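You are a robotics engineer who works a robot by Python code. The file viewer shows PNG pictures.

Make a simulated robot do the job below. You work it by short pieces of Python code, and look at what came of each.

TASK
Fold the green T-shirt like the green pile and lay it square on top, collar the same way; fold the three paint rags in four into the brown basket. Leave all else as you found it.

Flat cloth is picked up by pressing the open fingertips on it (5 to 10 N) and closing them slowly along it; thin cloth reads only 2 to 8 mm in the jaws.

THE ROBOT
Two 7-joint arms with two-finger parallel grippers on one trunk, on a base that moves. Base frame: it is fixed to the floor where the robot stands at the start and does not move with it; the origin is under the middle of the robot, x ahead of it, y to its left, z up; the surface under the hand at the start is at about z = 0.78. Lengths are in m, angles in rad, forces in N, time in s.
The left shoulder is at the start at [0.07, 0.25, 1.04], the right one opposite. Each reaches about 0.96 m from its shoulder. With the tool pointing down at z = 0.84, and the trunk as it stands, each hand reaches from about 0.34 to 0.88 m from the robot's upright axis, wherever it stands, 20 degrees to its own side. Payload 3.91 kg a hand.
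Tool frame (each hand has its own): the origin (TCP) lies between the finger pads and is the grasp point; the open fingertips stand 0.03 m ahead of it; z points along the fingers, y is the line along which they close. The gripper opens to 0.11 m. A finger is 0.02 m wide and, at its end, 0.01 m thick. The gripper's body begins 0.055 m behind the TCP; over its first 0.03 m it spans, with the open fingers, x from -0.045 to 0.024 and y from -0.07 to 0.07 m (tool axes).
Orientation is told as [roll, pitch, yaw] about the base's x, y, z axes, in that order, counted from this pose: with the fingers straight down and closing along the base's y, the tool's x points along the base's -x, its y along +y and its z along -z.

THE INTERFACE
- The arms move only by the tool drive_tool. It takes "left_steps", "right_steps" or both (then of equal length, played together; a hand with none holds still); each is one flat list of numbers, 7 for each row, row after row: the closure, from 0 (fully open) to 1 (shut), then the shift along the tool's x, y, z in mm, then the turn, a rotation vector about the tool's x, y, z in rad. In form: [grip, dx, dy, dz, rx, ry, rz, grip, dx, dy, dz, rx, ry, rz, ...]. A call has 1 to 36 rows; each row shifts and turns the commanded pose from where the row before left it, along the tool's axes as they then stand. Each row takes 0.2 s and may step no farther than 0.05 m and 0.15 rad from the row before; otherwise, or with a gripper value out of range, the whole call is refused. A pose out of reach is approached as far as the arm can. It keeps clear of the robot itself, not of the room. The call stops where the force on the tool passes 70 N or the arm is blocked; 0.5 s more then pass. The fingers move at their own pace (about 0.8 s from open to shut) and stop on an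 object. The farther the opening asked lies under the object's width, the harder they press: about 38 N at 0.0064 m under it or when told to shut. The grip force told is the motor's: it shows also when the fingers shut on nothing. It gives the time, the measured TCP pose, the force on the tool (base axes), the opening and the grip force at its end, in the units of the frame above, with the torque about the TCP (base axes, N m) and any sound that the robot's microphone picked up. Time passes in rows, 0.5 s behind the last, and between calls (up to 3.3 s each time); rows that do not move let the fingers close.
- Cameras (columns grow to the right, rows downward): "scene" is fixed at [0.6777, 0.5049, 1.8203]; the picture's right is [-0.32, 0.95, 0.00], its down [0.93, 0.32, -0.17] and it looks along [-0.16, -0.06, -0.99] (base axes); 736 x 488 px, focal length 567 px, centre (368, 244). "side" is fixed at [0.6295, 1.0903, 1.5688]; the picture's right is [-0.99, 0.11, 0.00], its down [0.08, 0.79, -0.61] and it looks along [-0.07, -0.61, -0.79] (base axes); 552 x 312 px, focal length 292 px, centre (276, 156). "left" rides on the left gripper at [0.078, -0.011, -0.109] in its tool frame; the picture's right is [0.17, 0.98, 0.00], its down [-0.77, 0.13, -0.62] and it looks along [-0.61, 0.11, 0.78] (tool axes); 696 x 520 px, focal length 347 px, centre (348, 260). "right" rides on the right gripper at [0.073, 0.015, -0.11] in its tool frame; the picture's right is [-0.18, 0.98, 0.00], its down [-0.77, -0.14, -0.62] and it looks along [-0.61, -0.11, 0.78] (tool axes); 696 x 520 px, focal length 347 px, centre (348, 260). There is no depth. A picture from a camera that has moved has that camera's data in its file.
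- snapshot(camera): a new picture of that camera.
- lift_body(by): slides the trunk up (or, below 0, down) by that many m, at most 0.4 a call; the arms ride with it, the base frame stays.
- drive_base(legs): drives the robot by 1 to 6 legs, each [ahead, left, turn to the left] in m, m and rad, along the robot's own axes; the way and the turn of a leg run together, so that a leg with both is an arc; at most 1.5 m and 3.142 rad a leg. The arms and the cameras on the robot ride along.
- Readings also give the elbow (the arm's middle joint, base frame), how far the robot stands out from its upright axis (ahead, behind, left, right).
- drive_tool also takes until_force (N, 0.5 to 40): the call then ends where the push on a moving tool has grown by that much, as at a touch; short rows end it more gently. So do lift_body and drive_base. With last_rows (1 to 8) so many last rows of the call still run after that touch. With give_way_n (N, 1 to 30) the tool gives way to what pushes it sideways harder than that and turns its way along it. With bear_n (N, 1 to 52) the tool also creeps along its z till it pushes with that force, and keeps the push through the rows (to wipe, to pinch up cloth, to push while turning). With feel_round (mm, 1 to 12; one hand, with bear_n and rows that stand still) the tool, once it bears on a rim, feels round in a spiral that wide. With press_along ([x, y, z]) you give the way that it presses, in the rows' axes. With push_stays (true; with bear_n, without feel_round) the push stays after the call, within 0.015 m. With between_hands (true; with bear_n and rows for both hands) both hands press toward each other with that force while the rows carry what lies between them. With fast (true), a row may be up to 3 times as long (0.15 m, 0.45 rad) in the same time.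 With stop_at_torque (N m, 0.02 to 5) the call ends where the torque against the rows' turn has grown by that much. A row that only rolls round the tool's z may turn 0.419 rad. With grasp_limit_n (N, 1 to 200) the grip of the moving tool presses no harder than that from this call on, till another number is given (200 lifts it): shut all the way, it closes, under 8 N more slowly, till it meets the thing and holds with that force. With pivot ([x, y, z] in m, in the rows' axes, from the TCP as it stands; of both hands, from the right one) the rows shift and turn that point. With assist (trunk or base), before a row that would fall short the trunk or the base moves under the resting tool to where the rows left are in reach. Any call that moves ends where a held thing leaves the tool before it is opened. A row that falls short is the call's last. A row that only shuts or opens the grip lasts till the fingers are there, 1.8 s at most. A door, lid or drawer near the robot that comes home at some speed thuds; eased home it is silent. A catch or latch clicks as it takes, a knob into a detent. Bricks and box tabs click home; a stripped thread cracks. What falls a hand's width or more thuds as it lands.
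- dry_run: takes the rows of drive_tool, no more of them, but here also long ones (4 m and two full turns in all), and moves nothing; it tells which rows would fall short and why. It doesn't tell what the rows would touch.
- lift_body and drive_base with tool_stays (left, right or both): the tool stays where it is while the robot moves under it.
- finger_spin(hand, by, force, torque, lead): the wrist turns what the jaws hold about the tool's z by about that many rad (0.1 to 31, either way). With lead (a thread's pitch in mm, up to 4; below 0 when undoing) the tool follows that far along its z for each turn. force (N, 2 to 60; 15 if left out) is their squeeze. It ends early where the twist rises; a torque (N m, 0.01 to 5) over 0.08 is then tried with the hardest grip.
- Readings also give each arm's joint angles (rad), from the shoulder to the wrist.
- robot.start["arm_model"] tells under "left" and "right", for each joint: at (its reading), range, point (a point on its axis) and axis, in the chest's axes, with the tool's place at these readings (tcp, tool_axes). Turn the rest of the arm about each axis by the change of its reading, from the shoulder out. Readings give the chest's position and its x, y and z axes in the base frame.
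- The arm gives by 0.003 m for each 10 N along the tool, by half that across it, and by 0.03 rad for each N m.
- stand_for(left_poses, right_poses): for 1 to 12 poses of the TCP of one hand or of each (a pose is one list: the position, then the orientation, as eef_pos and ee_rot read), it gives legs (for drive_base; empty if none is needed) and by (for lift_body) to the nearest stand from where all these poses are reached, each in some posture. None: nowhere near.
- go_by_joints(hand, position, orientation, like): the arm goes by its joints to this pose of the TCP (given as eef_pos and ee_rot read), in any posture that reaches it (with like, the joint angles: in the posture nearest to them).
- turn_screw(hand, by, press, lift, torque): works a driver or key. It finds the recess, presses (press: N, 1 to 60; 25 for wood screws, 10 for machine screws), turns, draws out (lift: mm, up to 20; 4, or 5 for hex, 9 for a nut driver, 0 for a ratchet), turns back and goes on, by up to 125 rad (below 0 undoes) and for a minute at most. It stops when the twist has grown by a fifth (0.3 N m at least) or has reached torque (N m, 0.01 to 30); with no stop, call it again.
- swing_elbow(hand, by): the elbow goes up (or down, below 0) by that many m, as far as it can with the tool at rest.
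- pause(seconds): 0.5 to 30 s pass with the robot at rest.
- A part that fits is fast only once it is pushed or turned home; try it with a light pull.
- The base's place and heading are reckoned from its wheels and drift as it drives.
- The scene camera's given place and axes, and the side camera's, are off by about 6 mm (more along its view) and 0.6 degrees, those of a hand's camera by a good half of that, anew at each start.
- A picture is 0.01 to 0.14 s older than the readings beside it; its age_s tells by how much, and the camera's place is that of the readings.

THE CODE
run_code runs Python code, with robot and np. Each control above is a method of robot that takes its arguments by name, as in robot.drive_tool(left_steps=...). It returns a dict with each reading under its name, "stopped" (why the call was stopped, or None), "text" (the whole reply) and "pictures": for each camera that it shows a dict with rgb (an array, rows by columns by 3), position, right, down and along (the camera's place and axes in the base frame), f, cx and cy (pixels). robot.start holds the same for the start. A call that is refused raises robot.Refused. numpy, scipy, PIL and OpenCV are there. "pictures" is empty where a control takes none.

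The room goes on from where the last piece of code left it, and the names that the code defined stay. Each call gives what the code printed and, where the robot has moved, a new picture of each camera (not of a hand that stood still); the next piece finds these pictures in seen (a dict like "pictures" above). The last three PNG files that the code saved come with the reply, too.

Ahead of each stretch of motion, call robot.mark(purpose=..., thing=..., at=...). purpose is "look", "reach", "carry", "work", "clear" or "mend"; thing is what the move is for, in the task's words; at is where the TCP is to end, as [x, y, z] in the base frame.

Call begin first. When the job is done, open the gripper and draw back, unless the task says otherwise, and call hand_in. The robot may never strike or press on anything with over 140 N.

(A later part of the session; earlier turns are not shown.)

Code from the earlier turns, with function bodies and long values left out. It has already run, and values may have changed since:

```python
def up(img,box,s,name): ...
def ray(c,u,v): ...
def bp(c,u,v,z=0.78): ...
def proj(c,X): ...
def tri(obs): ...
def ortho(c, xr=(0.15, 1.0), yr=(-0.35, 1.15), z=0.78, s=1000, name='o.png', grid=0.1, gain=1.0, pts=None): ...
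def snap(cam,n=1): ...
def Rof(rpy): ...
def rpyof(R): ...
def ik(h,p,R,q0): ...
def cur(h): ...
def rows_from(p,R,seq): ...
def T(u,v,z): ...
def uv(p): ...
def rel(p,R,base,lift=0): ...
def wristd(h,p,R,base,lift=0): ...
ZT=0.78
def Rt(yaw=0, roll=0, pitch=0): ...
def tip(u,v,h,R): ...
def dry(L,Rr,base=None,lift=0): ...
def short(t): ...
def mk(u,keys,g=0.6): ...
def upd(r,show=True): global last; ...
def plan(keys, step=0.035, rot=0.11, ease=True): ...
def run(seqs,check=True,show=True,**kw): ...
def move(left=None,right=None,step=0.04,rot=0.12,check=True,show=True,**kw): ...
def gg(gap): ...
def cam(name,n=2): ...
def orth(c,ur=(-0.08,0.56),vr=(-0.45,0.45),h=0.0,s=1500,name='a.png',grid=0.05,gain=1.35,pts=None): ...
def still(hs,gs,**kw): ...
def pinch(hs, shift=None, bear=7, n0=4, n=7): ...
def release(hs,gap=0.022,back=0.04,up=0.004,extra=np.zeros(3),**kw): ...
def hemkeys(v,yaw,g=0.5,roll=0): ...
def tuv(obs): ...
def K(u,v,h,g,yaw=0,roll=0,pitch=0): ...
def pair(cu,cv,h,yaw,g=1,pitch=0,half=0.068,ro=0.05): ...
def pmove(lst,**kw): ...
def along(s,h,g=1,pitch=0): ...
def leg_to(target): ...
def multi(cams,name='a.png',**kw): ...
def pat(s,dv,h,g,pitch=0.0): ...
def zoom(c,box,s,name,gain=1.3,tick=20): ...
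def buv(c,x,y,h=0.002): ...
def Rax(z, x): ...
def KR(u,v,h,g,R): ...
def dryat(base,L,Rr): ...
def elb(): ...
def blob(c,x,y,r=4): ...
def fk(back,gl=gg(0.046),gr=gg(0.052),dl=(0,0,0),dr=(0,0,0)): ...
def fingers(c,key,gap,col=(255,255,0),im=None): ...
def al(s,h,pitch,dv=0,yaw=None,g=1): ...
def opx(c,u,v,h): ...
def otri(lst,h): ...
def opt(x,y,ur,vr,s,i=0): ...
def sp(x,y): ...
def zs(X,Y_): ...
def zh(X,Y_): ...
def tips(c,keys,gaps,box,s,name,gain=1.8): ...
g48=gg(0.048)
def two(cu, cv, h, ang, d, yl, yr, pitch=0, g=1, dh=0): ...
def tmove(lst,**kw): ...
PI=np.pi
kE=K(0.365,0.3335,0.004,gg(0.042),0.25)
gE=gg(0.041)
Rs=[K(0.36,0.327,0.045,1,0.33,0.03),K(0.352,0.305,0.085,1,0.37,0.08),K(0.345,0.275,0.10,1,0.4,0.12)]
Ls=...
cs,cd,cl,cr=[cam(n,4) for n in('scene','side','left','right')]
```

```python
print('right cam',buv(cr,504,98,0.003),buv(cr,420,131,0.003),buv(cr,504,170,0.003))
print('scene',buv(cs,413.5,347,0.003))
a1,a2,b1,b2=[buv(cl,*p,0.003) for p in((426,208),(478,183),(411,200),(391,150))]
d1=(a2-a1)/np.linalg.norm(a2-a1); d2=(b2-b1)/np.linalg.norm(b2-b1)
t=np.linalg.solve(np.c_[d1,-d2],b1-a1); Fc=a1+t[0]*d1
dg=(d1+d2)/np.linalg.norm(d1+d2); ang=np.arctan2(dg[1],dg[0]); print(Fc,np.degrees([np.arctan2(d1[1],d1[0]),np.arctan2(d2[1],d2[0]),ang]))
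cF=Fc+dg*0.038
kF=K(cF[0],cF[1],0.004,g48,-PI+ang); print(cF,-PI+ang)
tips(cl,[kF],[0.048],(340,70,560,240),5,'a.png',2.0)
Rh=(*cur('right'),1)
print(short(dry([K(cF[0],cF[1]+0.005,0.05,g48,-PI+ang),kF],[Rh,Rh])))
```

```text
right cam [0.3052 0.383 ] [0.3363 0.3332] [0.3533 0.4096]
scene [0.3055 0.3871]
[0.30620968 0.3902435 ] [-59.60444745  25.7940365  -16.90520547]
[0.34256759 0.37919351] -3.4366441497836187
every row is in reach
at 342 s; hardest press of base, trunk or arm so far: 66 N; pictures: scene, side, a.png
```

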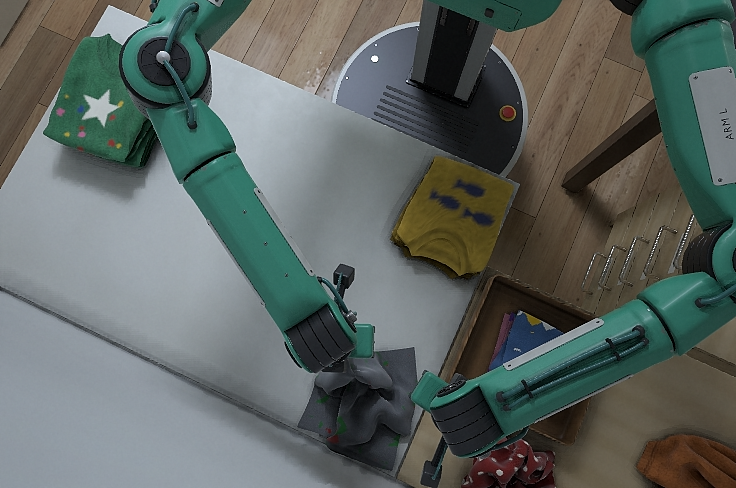

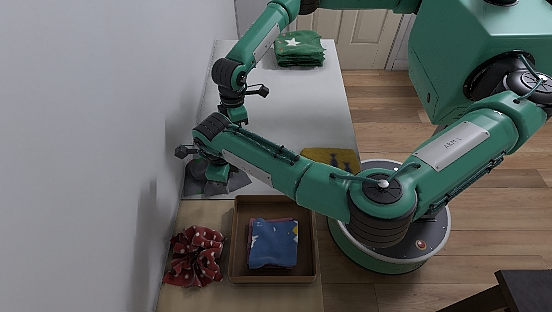

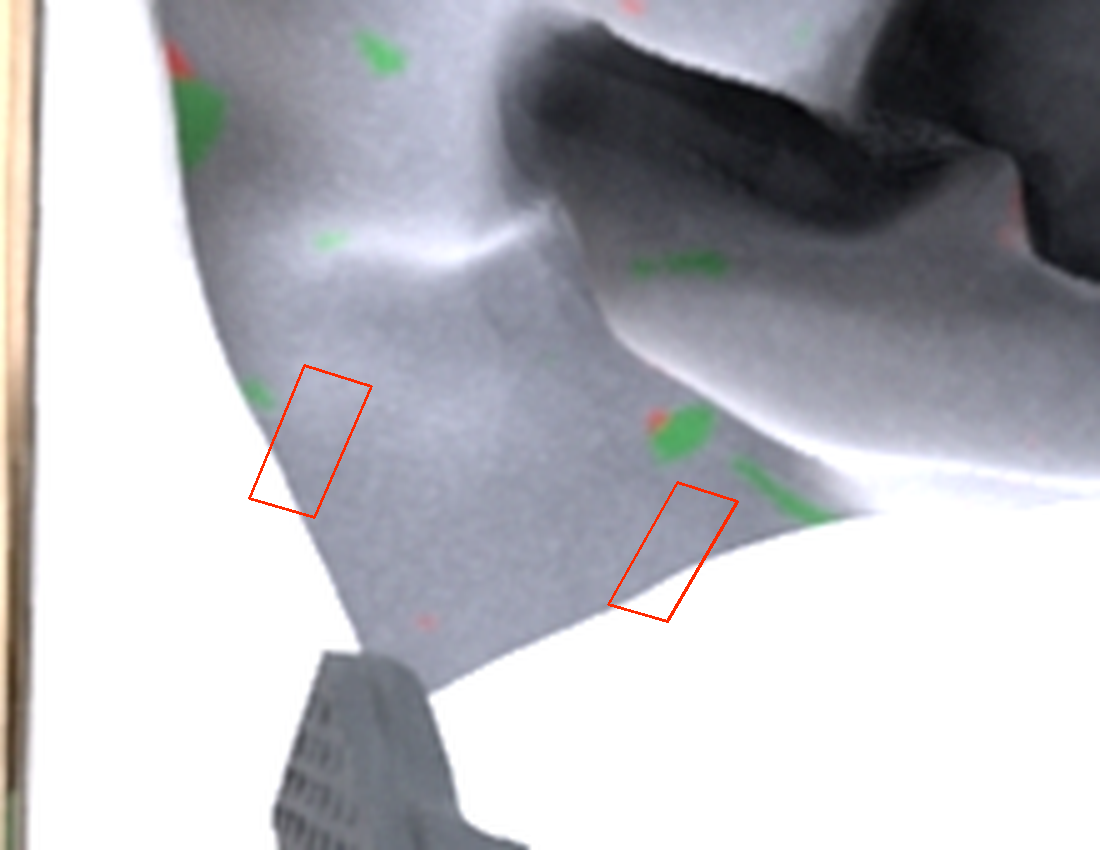

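```python
yF=-PI+ang
Ls=[K(0.349,0.405,0.06,g48,yF+0.03,-0.03),K(cF[0],cF[1]+0.002,0.03,g48,yF),K(cF[0],cF[1],0.008,g48,yF)]
Rs=[K(0.345,0.273,0.097,1,0.42,0.3),K(0.345,0.272,0.097,1,0.43,0.36),K(0.345,0.272,0.097,1,0.43,0.36)]
robot.mark(purpose='reach',thing='grey paint rag',at=list(map(float,Ls[-1][0])))
r=move(left=Ls,right=Rs,step=0.02,rot=0.08)
cl=cam('left',2); tips(cl,[kF],[0.048],(220,80,520,300),3.6,'a.png',2.0)
```

```text
t 344.2 stopped None base [0.0008, 0.4588, -0.093]
  left tcp [0.6996 0.5745 0.8181] tip uvh [0.3425 0.3782] 0.0081 rpy [0.0, 0.004, 2.747] F [-0.2, 0.2, 0.3] gap 0.048 gf 0.0
  right tcp [0.6908 0.4567 0.9045] tip uvh [0.3452 0.2709] 0.0965 rpy [0.337, -0.148, 0.305] F [-0.3, 0.8, 0.1] gap 0.0031 gf 38.2
  TEXT: ["left joints allow a turn about the tool's z of: [0.349, -5.585]", "right joints allow a turn about the tool's z of: [6.109, -0.349]", 'hardest press of base, trunk or arm so far: 66 N', 'stops so far: 1']
at 344 s; hardest press of base, trunk or arm so far: 66 N; pictures: scene, right, left, side, a.png
```

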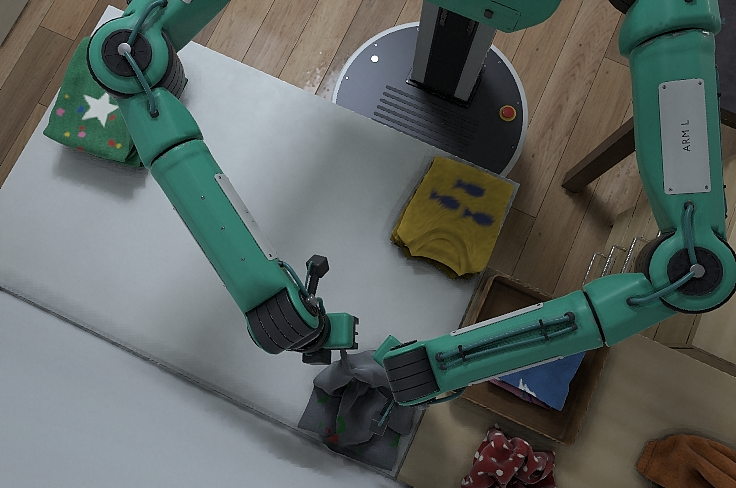

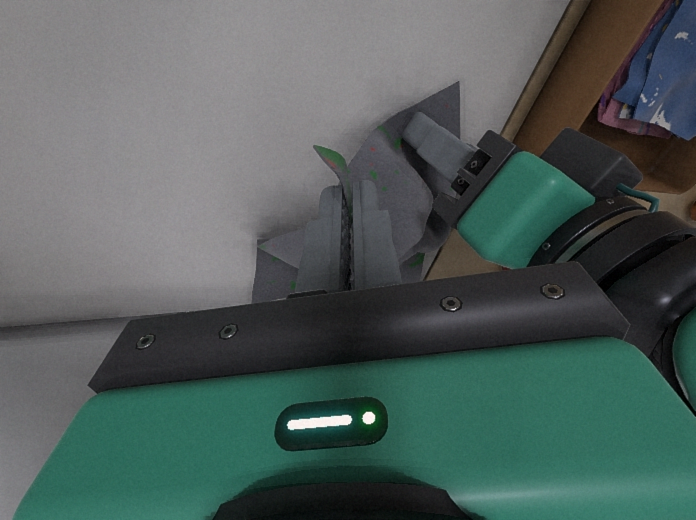

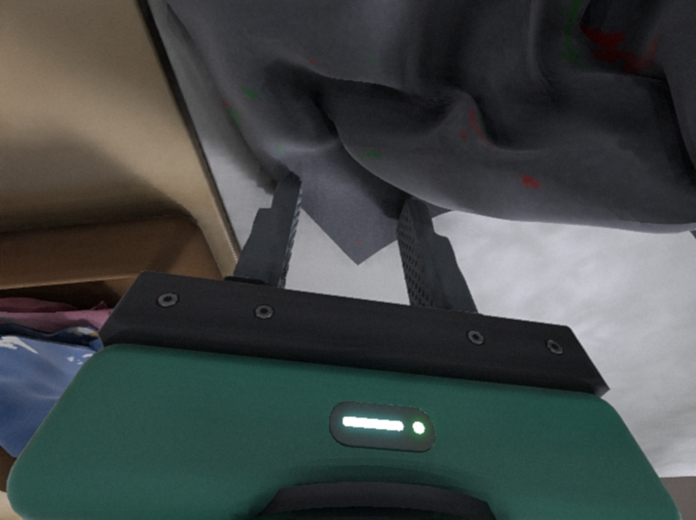

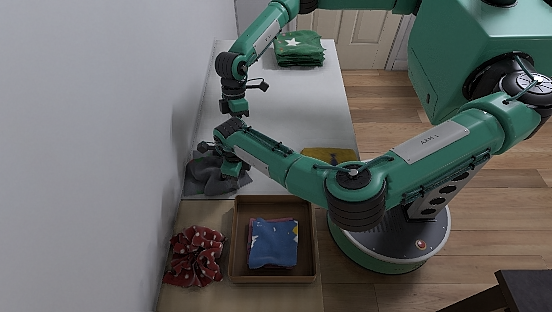

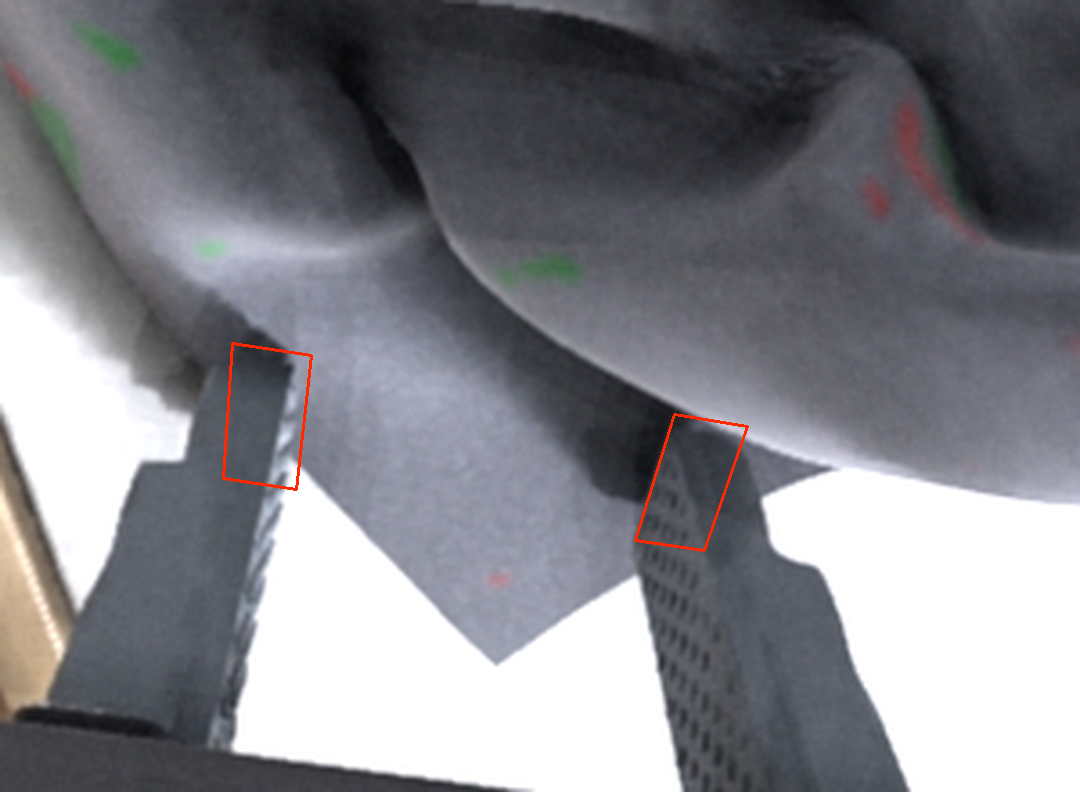

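```python
robot.mark(purpose='work',thing='grey paint rag',at=list(map(float,kF[0])))
r=pinch(['left'],bear=7,n0=4,n=7)
cl=cam('left',2); zoom(cl,(200,60,540,300),3.3,'a.png',2.0)
```

```text
pressed 0 [('left', [-0.7, 0.2, 6.5], np.float64(0.0025))]
t 348.5 stopped None base [0.0008, 0.4587, -0.093]
  left tcp [0.7002 0.5739 0.8125] tip uvh [0.3433 0.3776] 0.0025 rpy [-0.002, 0.009, 2.742] F [-1.1, -0.8, 6.6] gap 0.0022 gf 38.5
  right tcp [0.6905 0.4566 0.9043] tip uvh [0.3449 0.2707] 0.0963 rpy [0.337, -0.147, 0.307] F [-0.1, 0.7, -0.2] gap 0.0031 gf 38.2
  TEXT: ["left joints allow a turn about the tool's z of: [0.349, -5.585]", 'hardest press of base, trunk or arm so far: 66 N', 'stops so far: 1']
at 349 s; hardest press of base, trunk or arm so far: 66 N; pictures: scene, left, side, a.png
```

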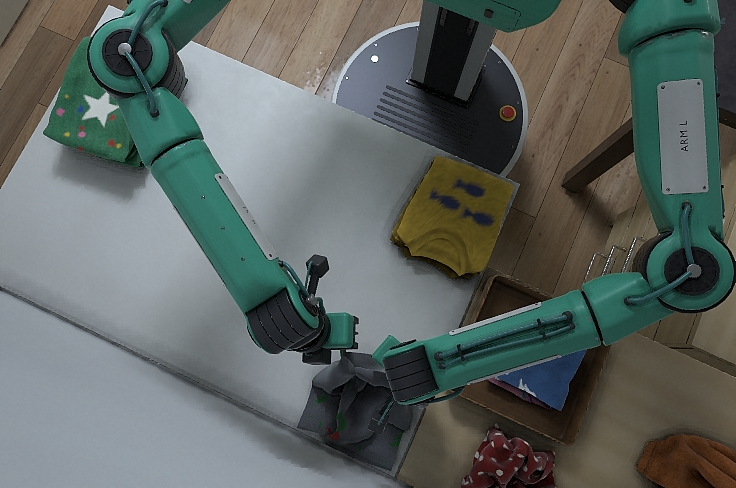

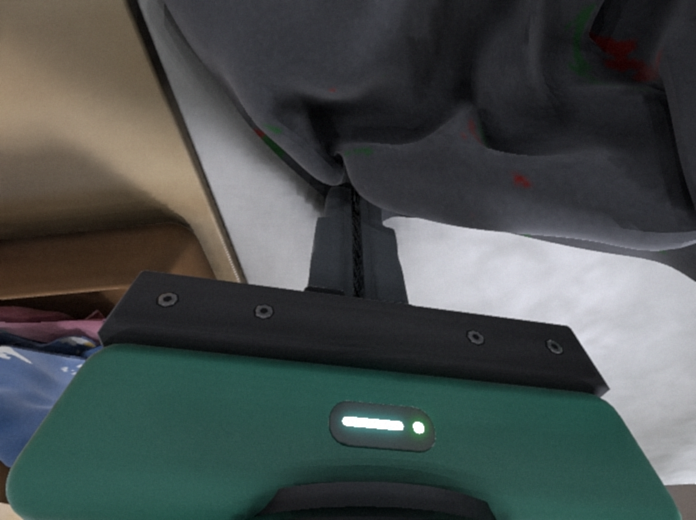

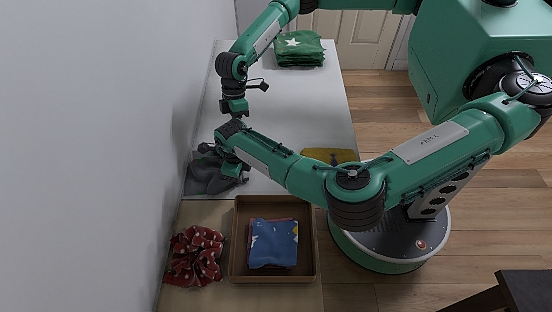

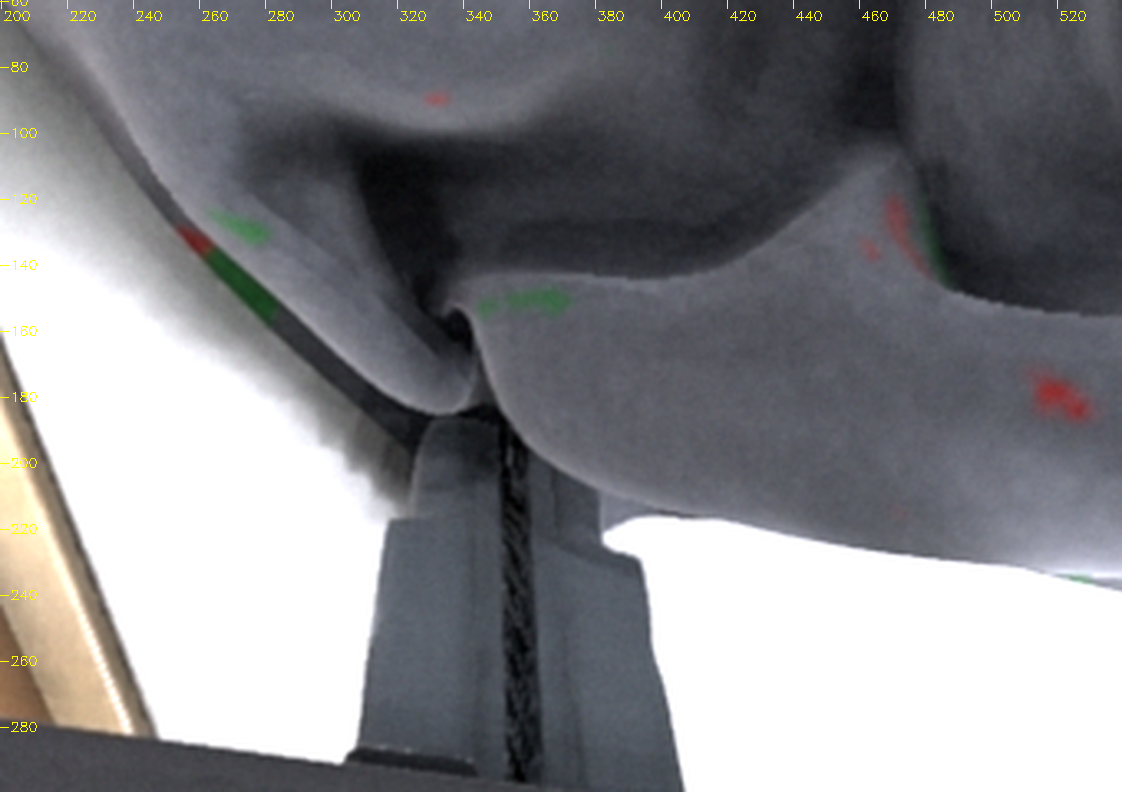

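```python
def duo(cu,cv,h,d=0.143,pitch=0.0,ro=0.22,dh=0,du=0,yl=-3.9,yr=0.58,g=1):
    return K(cu+du,cv+d/2,h+dh,g,yl,-ro,pitch),K(cu-du,cv-d/2,h-dh,g,yr,ro,pitch)
def dmove(lst,**kw): return move(left=[k[0] for k in lst],right=[k[1] for k in lst],**kw)
ks=[(K(0.345,0.385,0.06,1,-3.52,-0.08),K(0.345,0.255,0.115,1,0.46,0.33)),
    duo(0.345,0.305,0.165,0.14,0.05,0.25,-0.008,0,-3.7,0.5),duo(0.315,0.235,0.245,0.14,0.15,0.24,0,0,-3.85,0.55),duo(0.22,0.125,0.262,0.141,0.25),duo(0.125,0.10,0.25,0.141,0.3)]
later=[duo(0.12,0.1,0.2,0.145,0.3),duo(0.3,0.1,0.095,0.145,0.3),duo(0.255,0.1,0.068,0.145,0.1),duo(0.21,0.1,0.005,0.145,-0.2,0.2)]
print(short(dry([k[0] for k in ks+later],[k[1] for k in ks+later])))
robot.mark(purpose='carry',thing='grey paint rag',at=list(map(float,ks[-1][0][0])))
r=dmove(ks,step=0.028,rot=0.1)
elb()
cs,cd,cl,cr=[cam(n,1) for n in('scene','side','left','right')]
```

```text
every row is in reach
t 353.7 stopped None base [0.0008, 0.4587, -0.093]
  left tcp [0.4741 0.3938 1.0543] tip uvh [0.1272 0.1695] 0.2463 rpy [0.363, -0.073, 2.314] F [-0.3, 0.0, 0.1] gap 0.0022 gf 38.4
  right tcp [0.4568 0.243  1.058 ] tip uvh [0.125  0.0308] 0.25 rpy [0.344, 0.131, 0.471] F [0.0, 0.4, -0.2] gap 0.0031 gf 37.8
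  TEXT: ["left joints allow a turn about the tool's z of: [0.524, -6.109]", "right joints allow a turn about the tool's z of: [5.934, -0.524]", 'hardest press of base, trunk or arm so far: 66 N', 'stops so far: 1']
  elbows [0.479, 0.798, 1.2099] [0.291, -0.107, 1.225] [ 1.82  0.85 -1.66  1.96 -1.03  1.52 -2.58]
at 354 s; hardest press of base, trunk or arm so far: 66 N; pictures: scene, right, left, side
```

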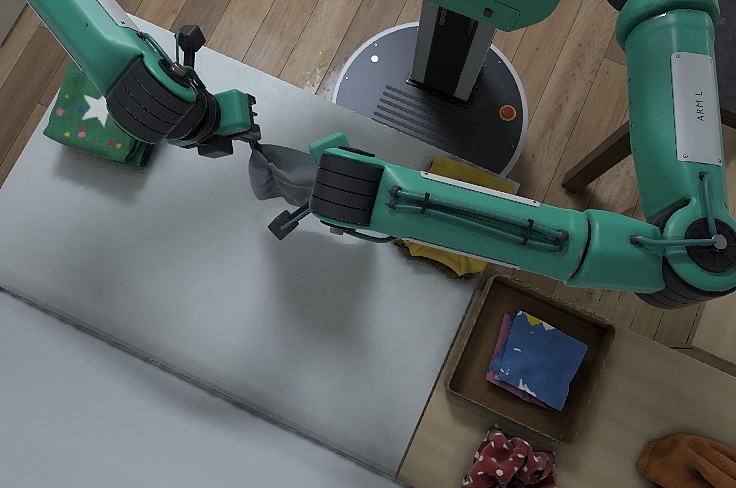

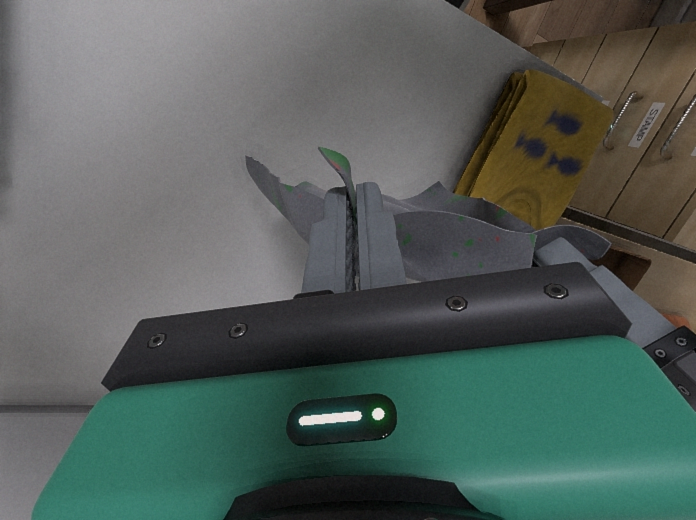

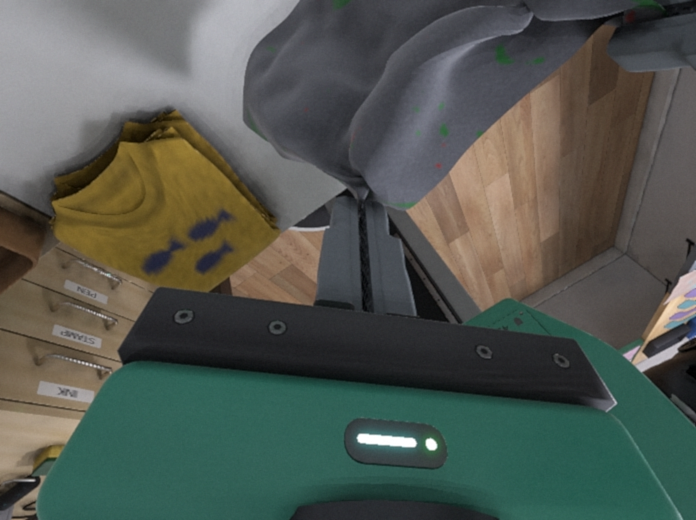

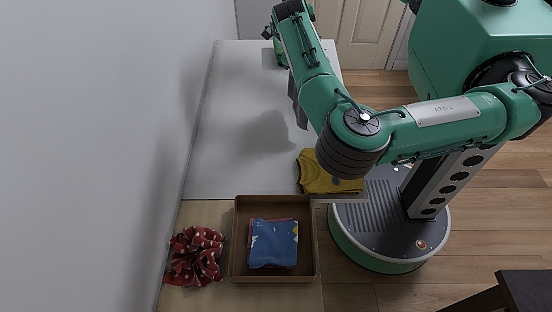

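```python
ks=[duo(0.125,0.10,0.25,0.18,0.3)]
robot.mark(purpose='work',thing='grey paint rag',at=list(map(float,ks[-1][0][0])))
r=dmove(ks,step=0.003,rot=0.1,until_force=1.6)
cs,cd,cl,cr=[cam(n,2) for n in('scene','side','left','right')]
zoom(cr,(200,100,660,310),3,'a.png',1.8)
zoom(cd,(275,65,325,140),12,'b.png',1.9,10)
zoom(cs,(220,110,350,230),8,'c.png',1.9,10)
```

```text
t 356.3 stopped stopped in row 6 (right hand): the force on the tool changed by as much as was asked; the commanded pose now lies on the row's line, as far along as the tool got base [0.0008, 0.4587, -0.093]
  left tcp [0.4737 0.4029 1.0558] tip uvh [0.1259 0.1786] 0.2478 rpy [0.363, -0.075, 2.306] F [-0.1, -1.2, -0.5] gap 0.0022 gf 37.8
  right tcp [0.4557 0.2322 1.058 ] tip uvh [0.125  0.0201] 0.25 rpy [0.346, 0.129, 0.473] F [-0.1, 0.8, 0.4] gap 0.0031 gf 38.0
  TEXT: ["left joints allow a turn about the tool's z of: [0.524, -6.109]", "right joints allow a turn about the tool's z of: [5.934, -0.524]", 'hardest press of base, trunk or arm so far: 66 N', 'stops so far: 1', "stopped in row 6 (right hand): the force on the tool changed by as much as was asked; the commanded pose now lies on the row's line, as far along as the tool got"]
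at 358 s; hardest press of base, trunk or arm so far: 66 N; pictures: scene, right, left, side, a.png, b.png, c.png
```

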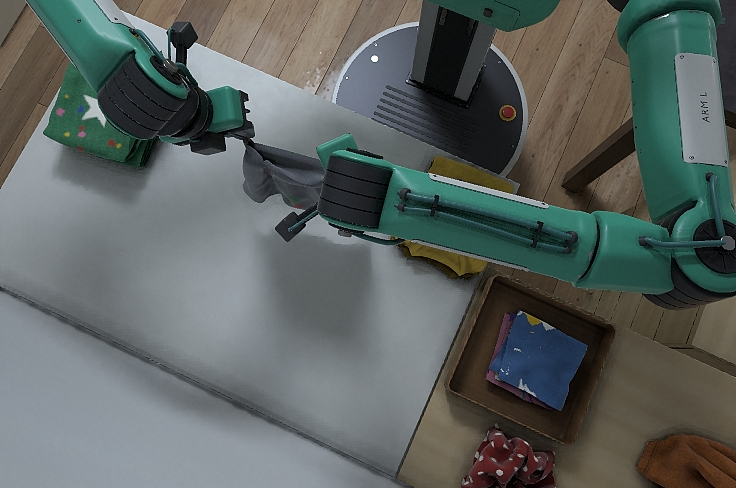

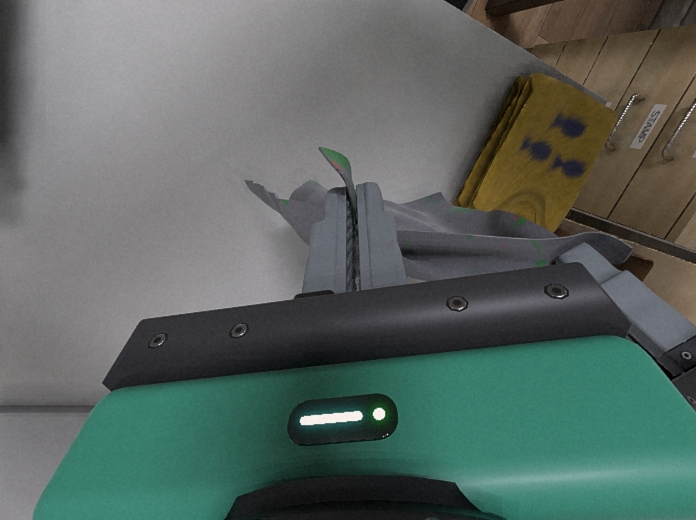

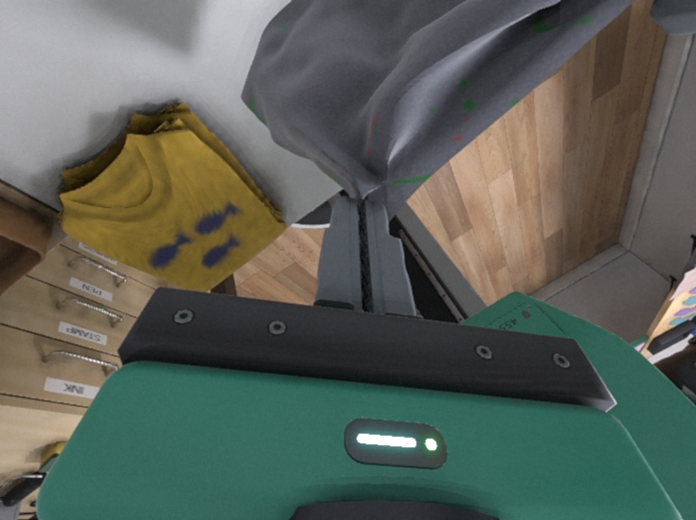

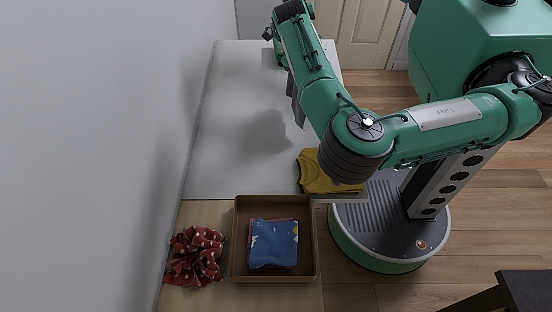

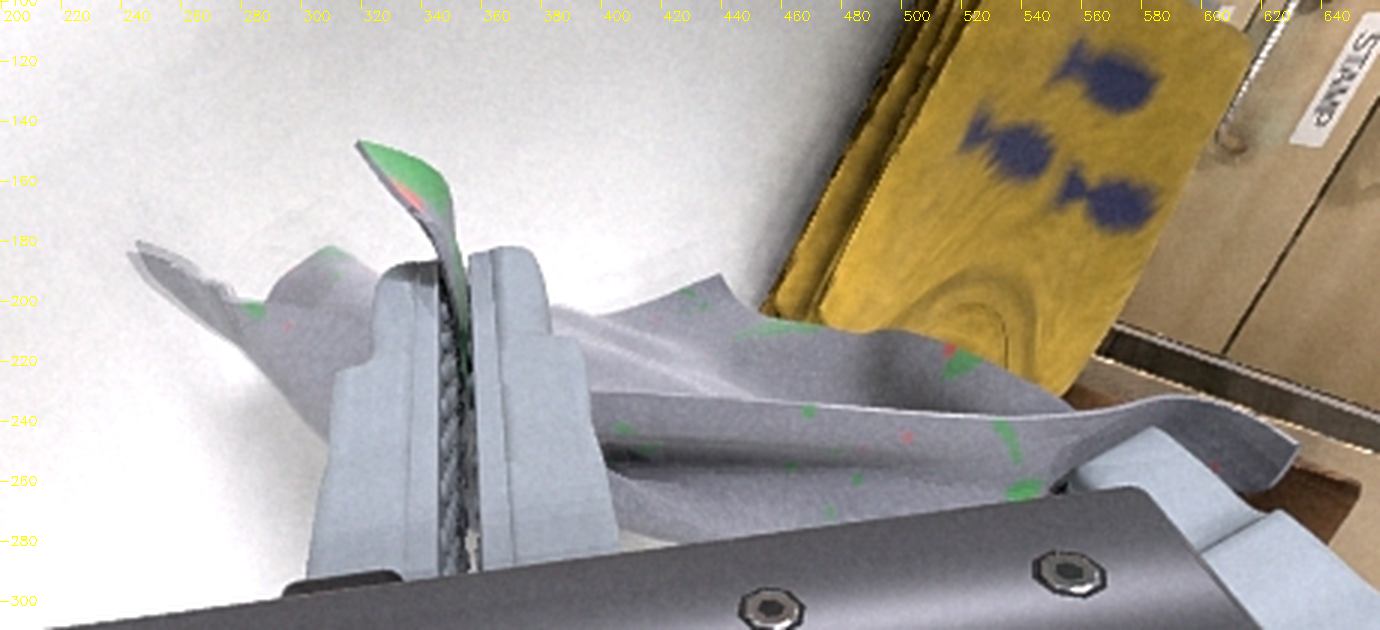

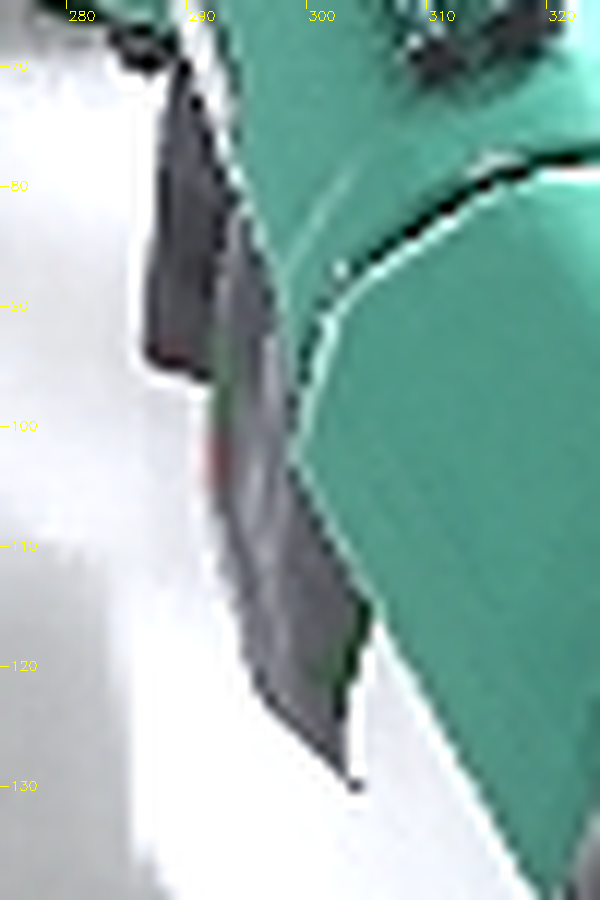

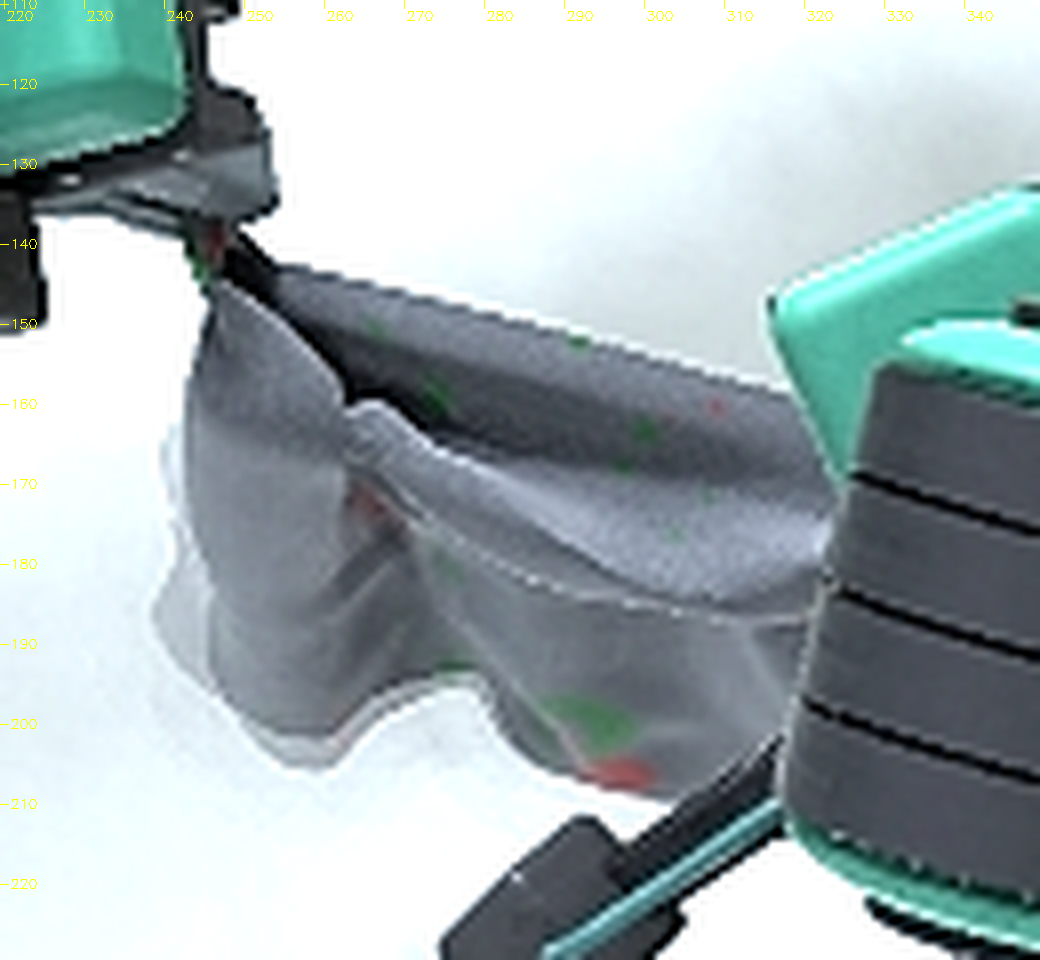

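```python
cs,cd,cr=[cam(n,1) for n in('scene','side','right')]
zoom(cr,(200,130,500,280),4,'a.png',1.8)
zoom(cs,(220,130,330,225),9,'c.png',1.9,10)
print('G',tuv([(cr,440,191),(cd,304,130)]))
for h in(0.02,0.04,0.06,0.08):
    q=buv(cr,245,181,h); print('H',h,q,proj(cs,T(q[0],q[1],ZT+h)),proj(cd,T(q[0],q[1],ZT+h)))
print('red',tuv([(cs,297,206),(cd,292.5,103)]))
```

```text
G (array([0.1279, 0.2075, 0.0457]), [array([ 0.3, -0.7]), array([-0.2, -0. ])])
H 0.02 [ 0.1804 -0.0082] [246.14025615 194.94494185] [286.47752345  94.34466409]
H 0.04 [ 0.176  -0.0102] [243.91386558 189.55269771] [287.72964591  90.03616067]
H 0.06 [ 0.1715 -0.0121] [241.67968123 183.9328078 ] [289.04093069  85.63262554]
H 0.08 [ 0.1671 -0.0141] [239.28417346 178.1270059 ] [290.35960814  81.09653314]
red (array([0.1658, 0.0971, 0.0689]), [array([ 0.5, -1.4]), array([-0.7,  0.2])])
at 359 s; hardest press of base, trunk or arm so far: 66 N; pictures: a.png, c.png
```

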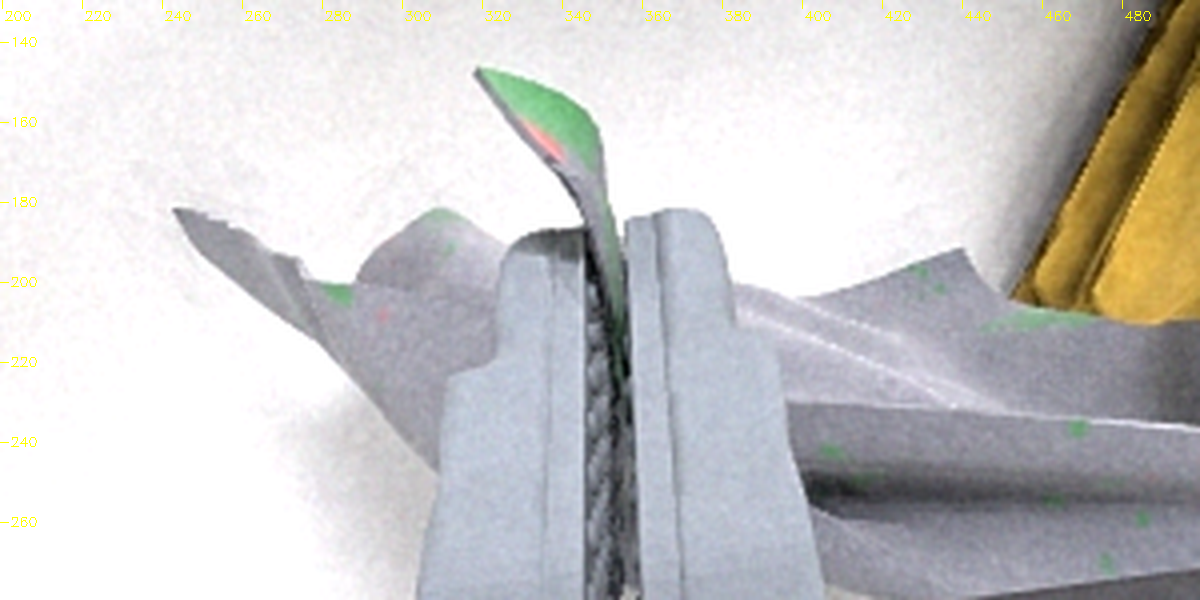

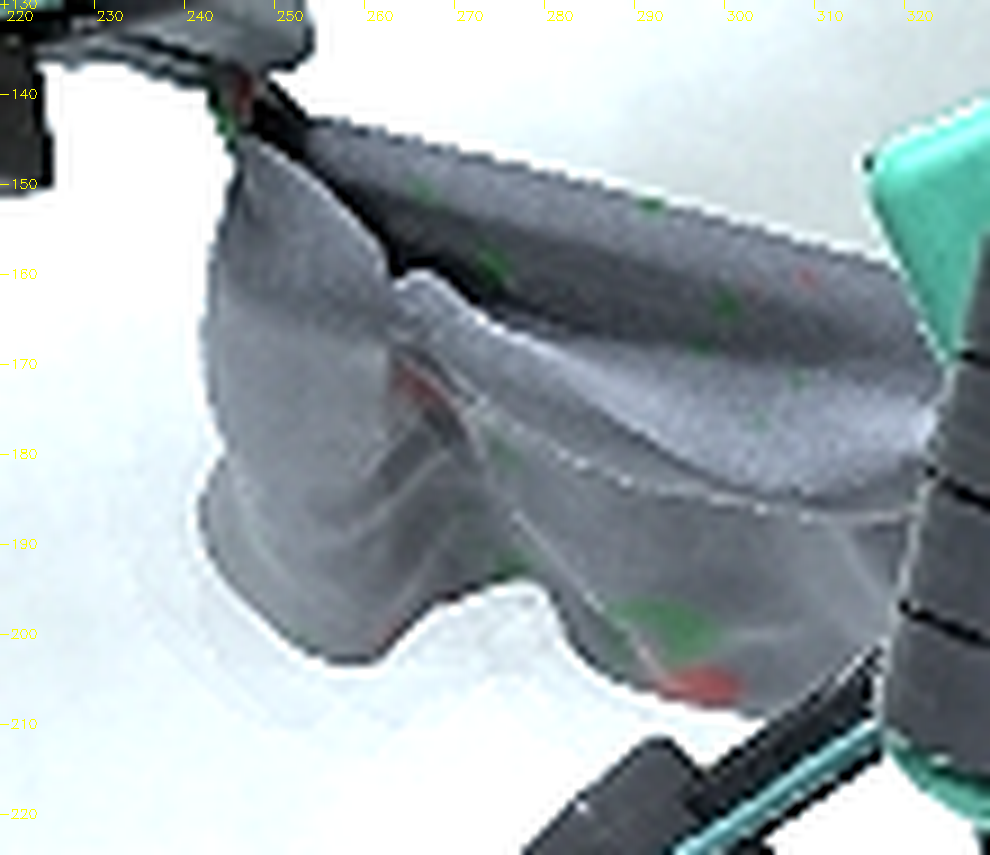

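```python
DG=0.1555
ks=[duo(0.113,0.10,0.225,DG,0.3),duo(0.125,0.10,0.199,DG,0.3),duo(0.165,0.10,0.184,DG,0.3),duo(0.22,0.10,0.153,DG,0.3),duo(0.275,0.10,0.12,DG,0.3),duo(0.315,0.10,0.095,DG,0.3)]
robot.mark(purpose='work',thing='grey paint rag',at=list(map(float,ks[-1][0][0])))
r=dmove(ks,step=0.02,rot=0.1)
cs,cd,cl,cr=[cam(n,3) for n in('scene','side','left','right')]
multi([cs,cr],name='a.png',ur=(0.12,0.42),vr=(-0.08,0.29),h=0.003,s=2000,gain=1.8)
```

```text
t 362.1 stopped None base [0.0008, 0.4588, -0.093]
  left tcp [0.6614 0.3838 0.9032] tip uvh [0.3145 0.178 ] 0.0953 rpy [0.367, -0.073, 2.307] F [-0.1, 0.0, 0.1] gap 0.0022 gf 38.4
  right tcp [0.6445 0.2147 0.9022] tip uvh [0.3144 0.0212] 0.0942 rpy [0.347, 0.136, 0.471] F [0.0, 0.3, 0.0] gap 0.0031 gf 38.0
  TEXT: ["left joints allow a turn about the tool's z of: [0.0, -5.934]", "right joints allow a turn about the tool's z of: [6.283, 0.0]", 'hardest press of base, trunk or arm so far: 66 N', 'stops so far: 1']
at 362 s; hardest press of base, trunk or arm so far: 66 N; pictures: scene, right, left, side, a.png
```

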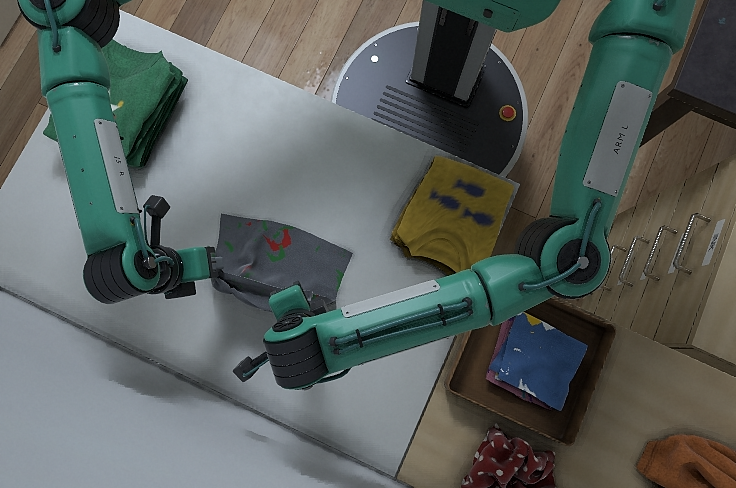

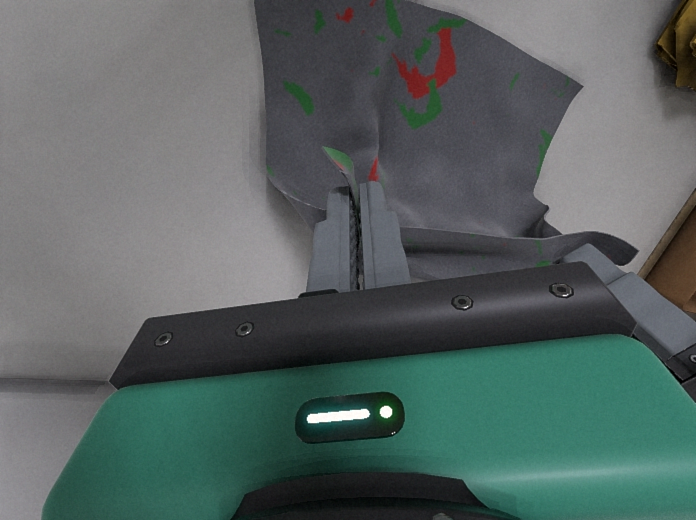

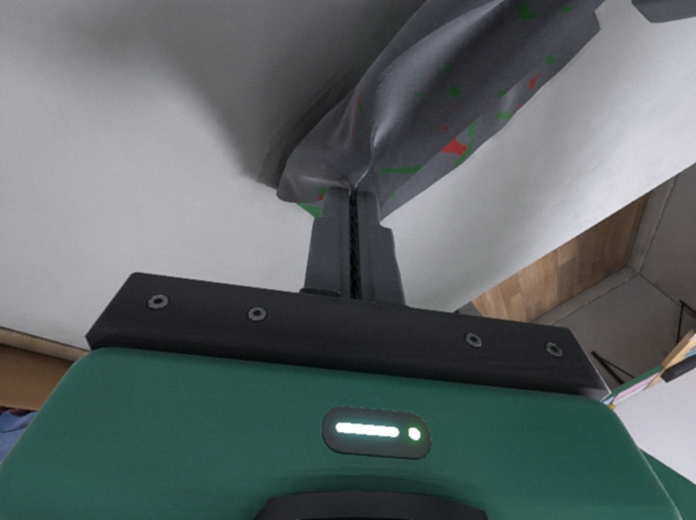

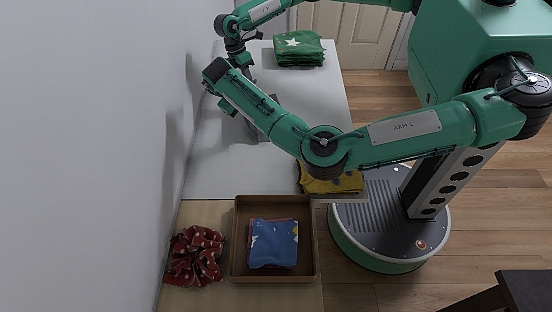

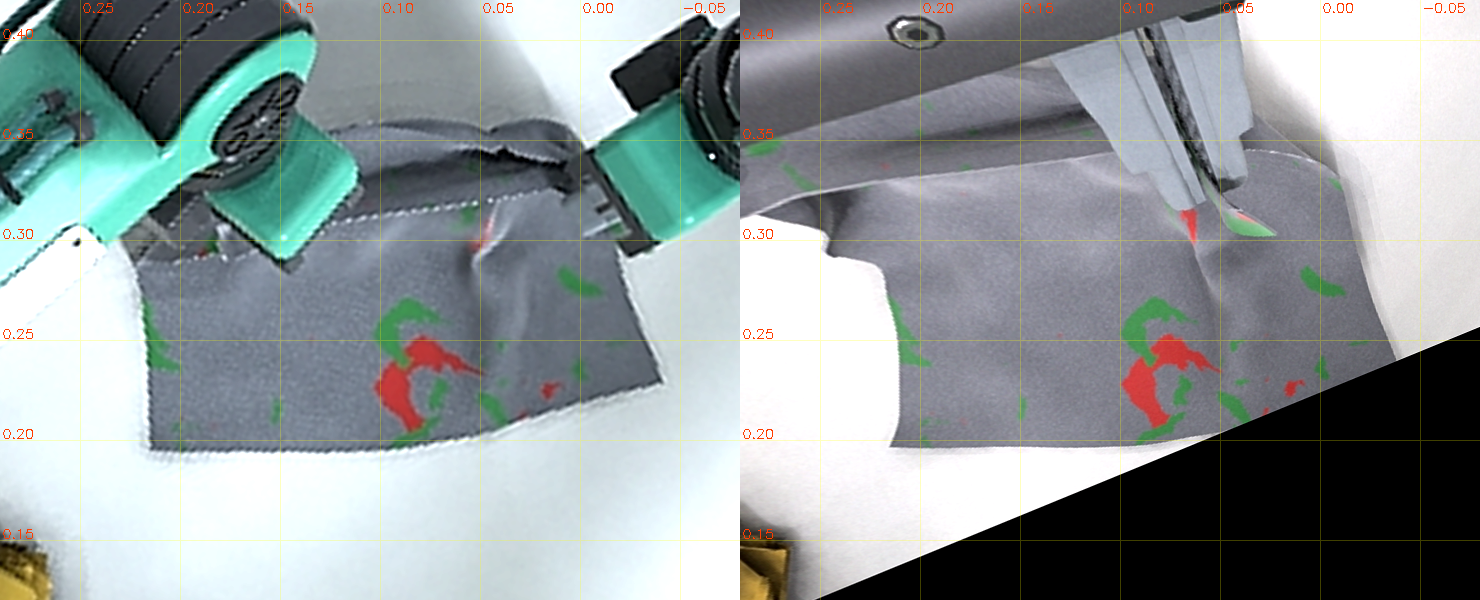

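```python
DG=0.1545
ks=[duo(0.303,0.098,0.092,DG,0.25,0.21,0,-0.002),duo(0.272,0.094,0.074,DG,0.13,0.19,0,-0.005),duo(0.244,0.09,0.044,DG,0.0,0.17,0,-0.008,yr=0.62),duo(0.233,0.0885,0.02,DG,-0.1,0.15,0,-0.009,yr=0.65),duo(0.2335,0.0885,0.011,DG,-0.13,0.15,0,-0.009,yr=0.66)]
robot.mark(purpose='work',thing='grey paint rag',at=list(map(float,ks[-1][0][0])))
r=dmove(ks,step=0.017,rot=0.1)
cs,cd,cl,cr=[cam(n,2) for n in('scene','side','left','right')]
multi([cl,cr],name='a.png',ur=(0.16,0.40),vr=(-0.08,0.26),h=0.004,s=2200,gain=1.8)
```

```text
t 364.6 stopped None base [0.0008, 0.4587, -0.093]
  left tcp [0.5578 0.38   0.8198] tip uvh [0.2245 0.166 ] 0.0104 rpy [0.018, 0.202, 2.271] F [0.2, -0.3, 0.3] gap 0.0022 gf 38.3
  right tcp [0.5589 0.2156 0.8206] tip uvh [0.2418 0.0116] 0.0112 rpy [0.037, -0.195, 0.562] F [-0.1, 0.7, 0.3] gap 0.0031 gf 37.7
  TEXT: ["left joints allow a turn about the tool's z of: [0.524, -5.76]", "right joints allow a turn about the tool's z of: [6.283, -0.175]", 'hardest press of base, trunk or arm so far: 66 N', 'stops so far: 1']
at 365 s; hardest press of base, trunk or arm so far: 66 N; pictures: scene, right, left, side, a.png
```

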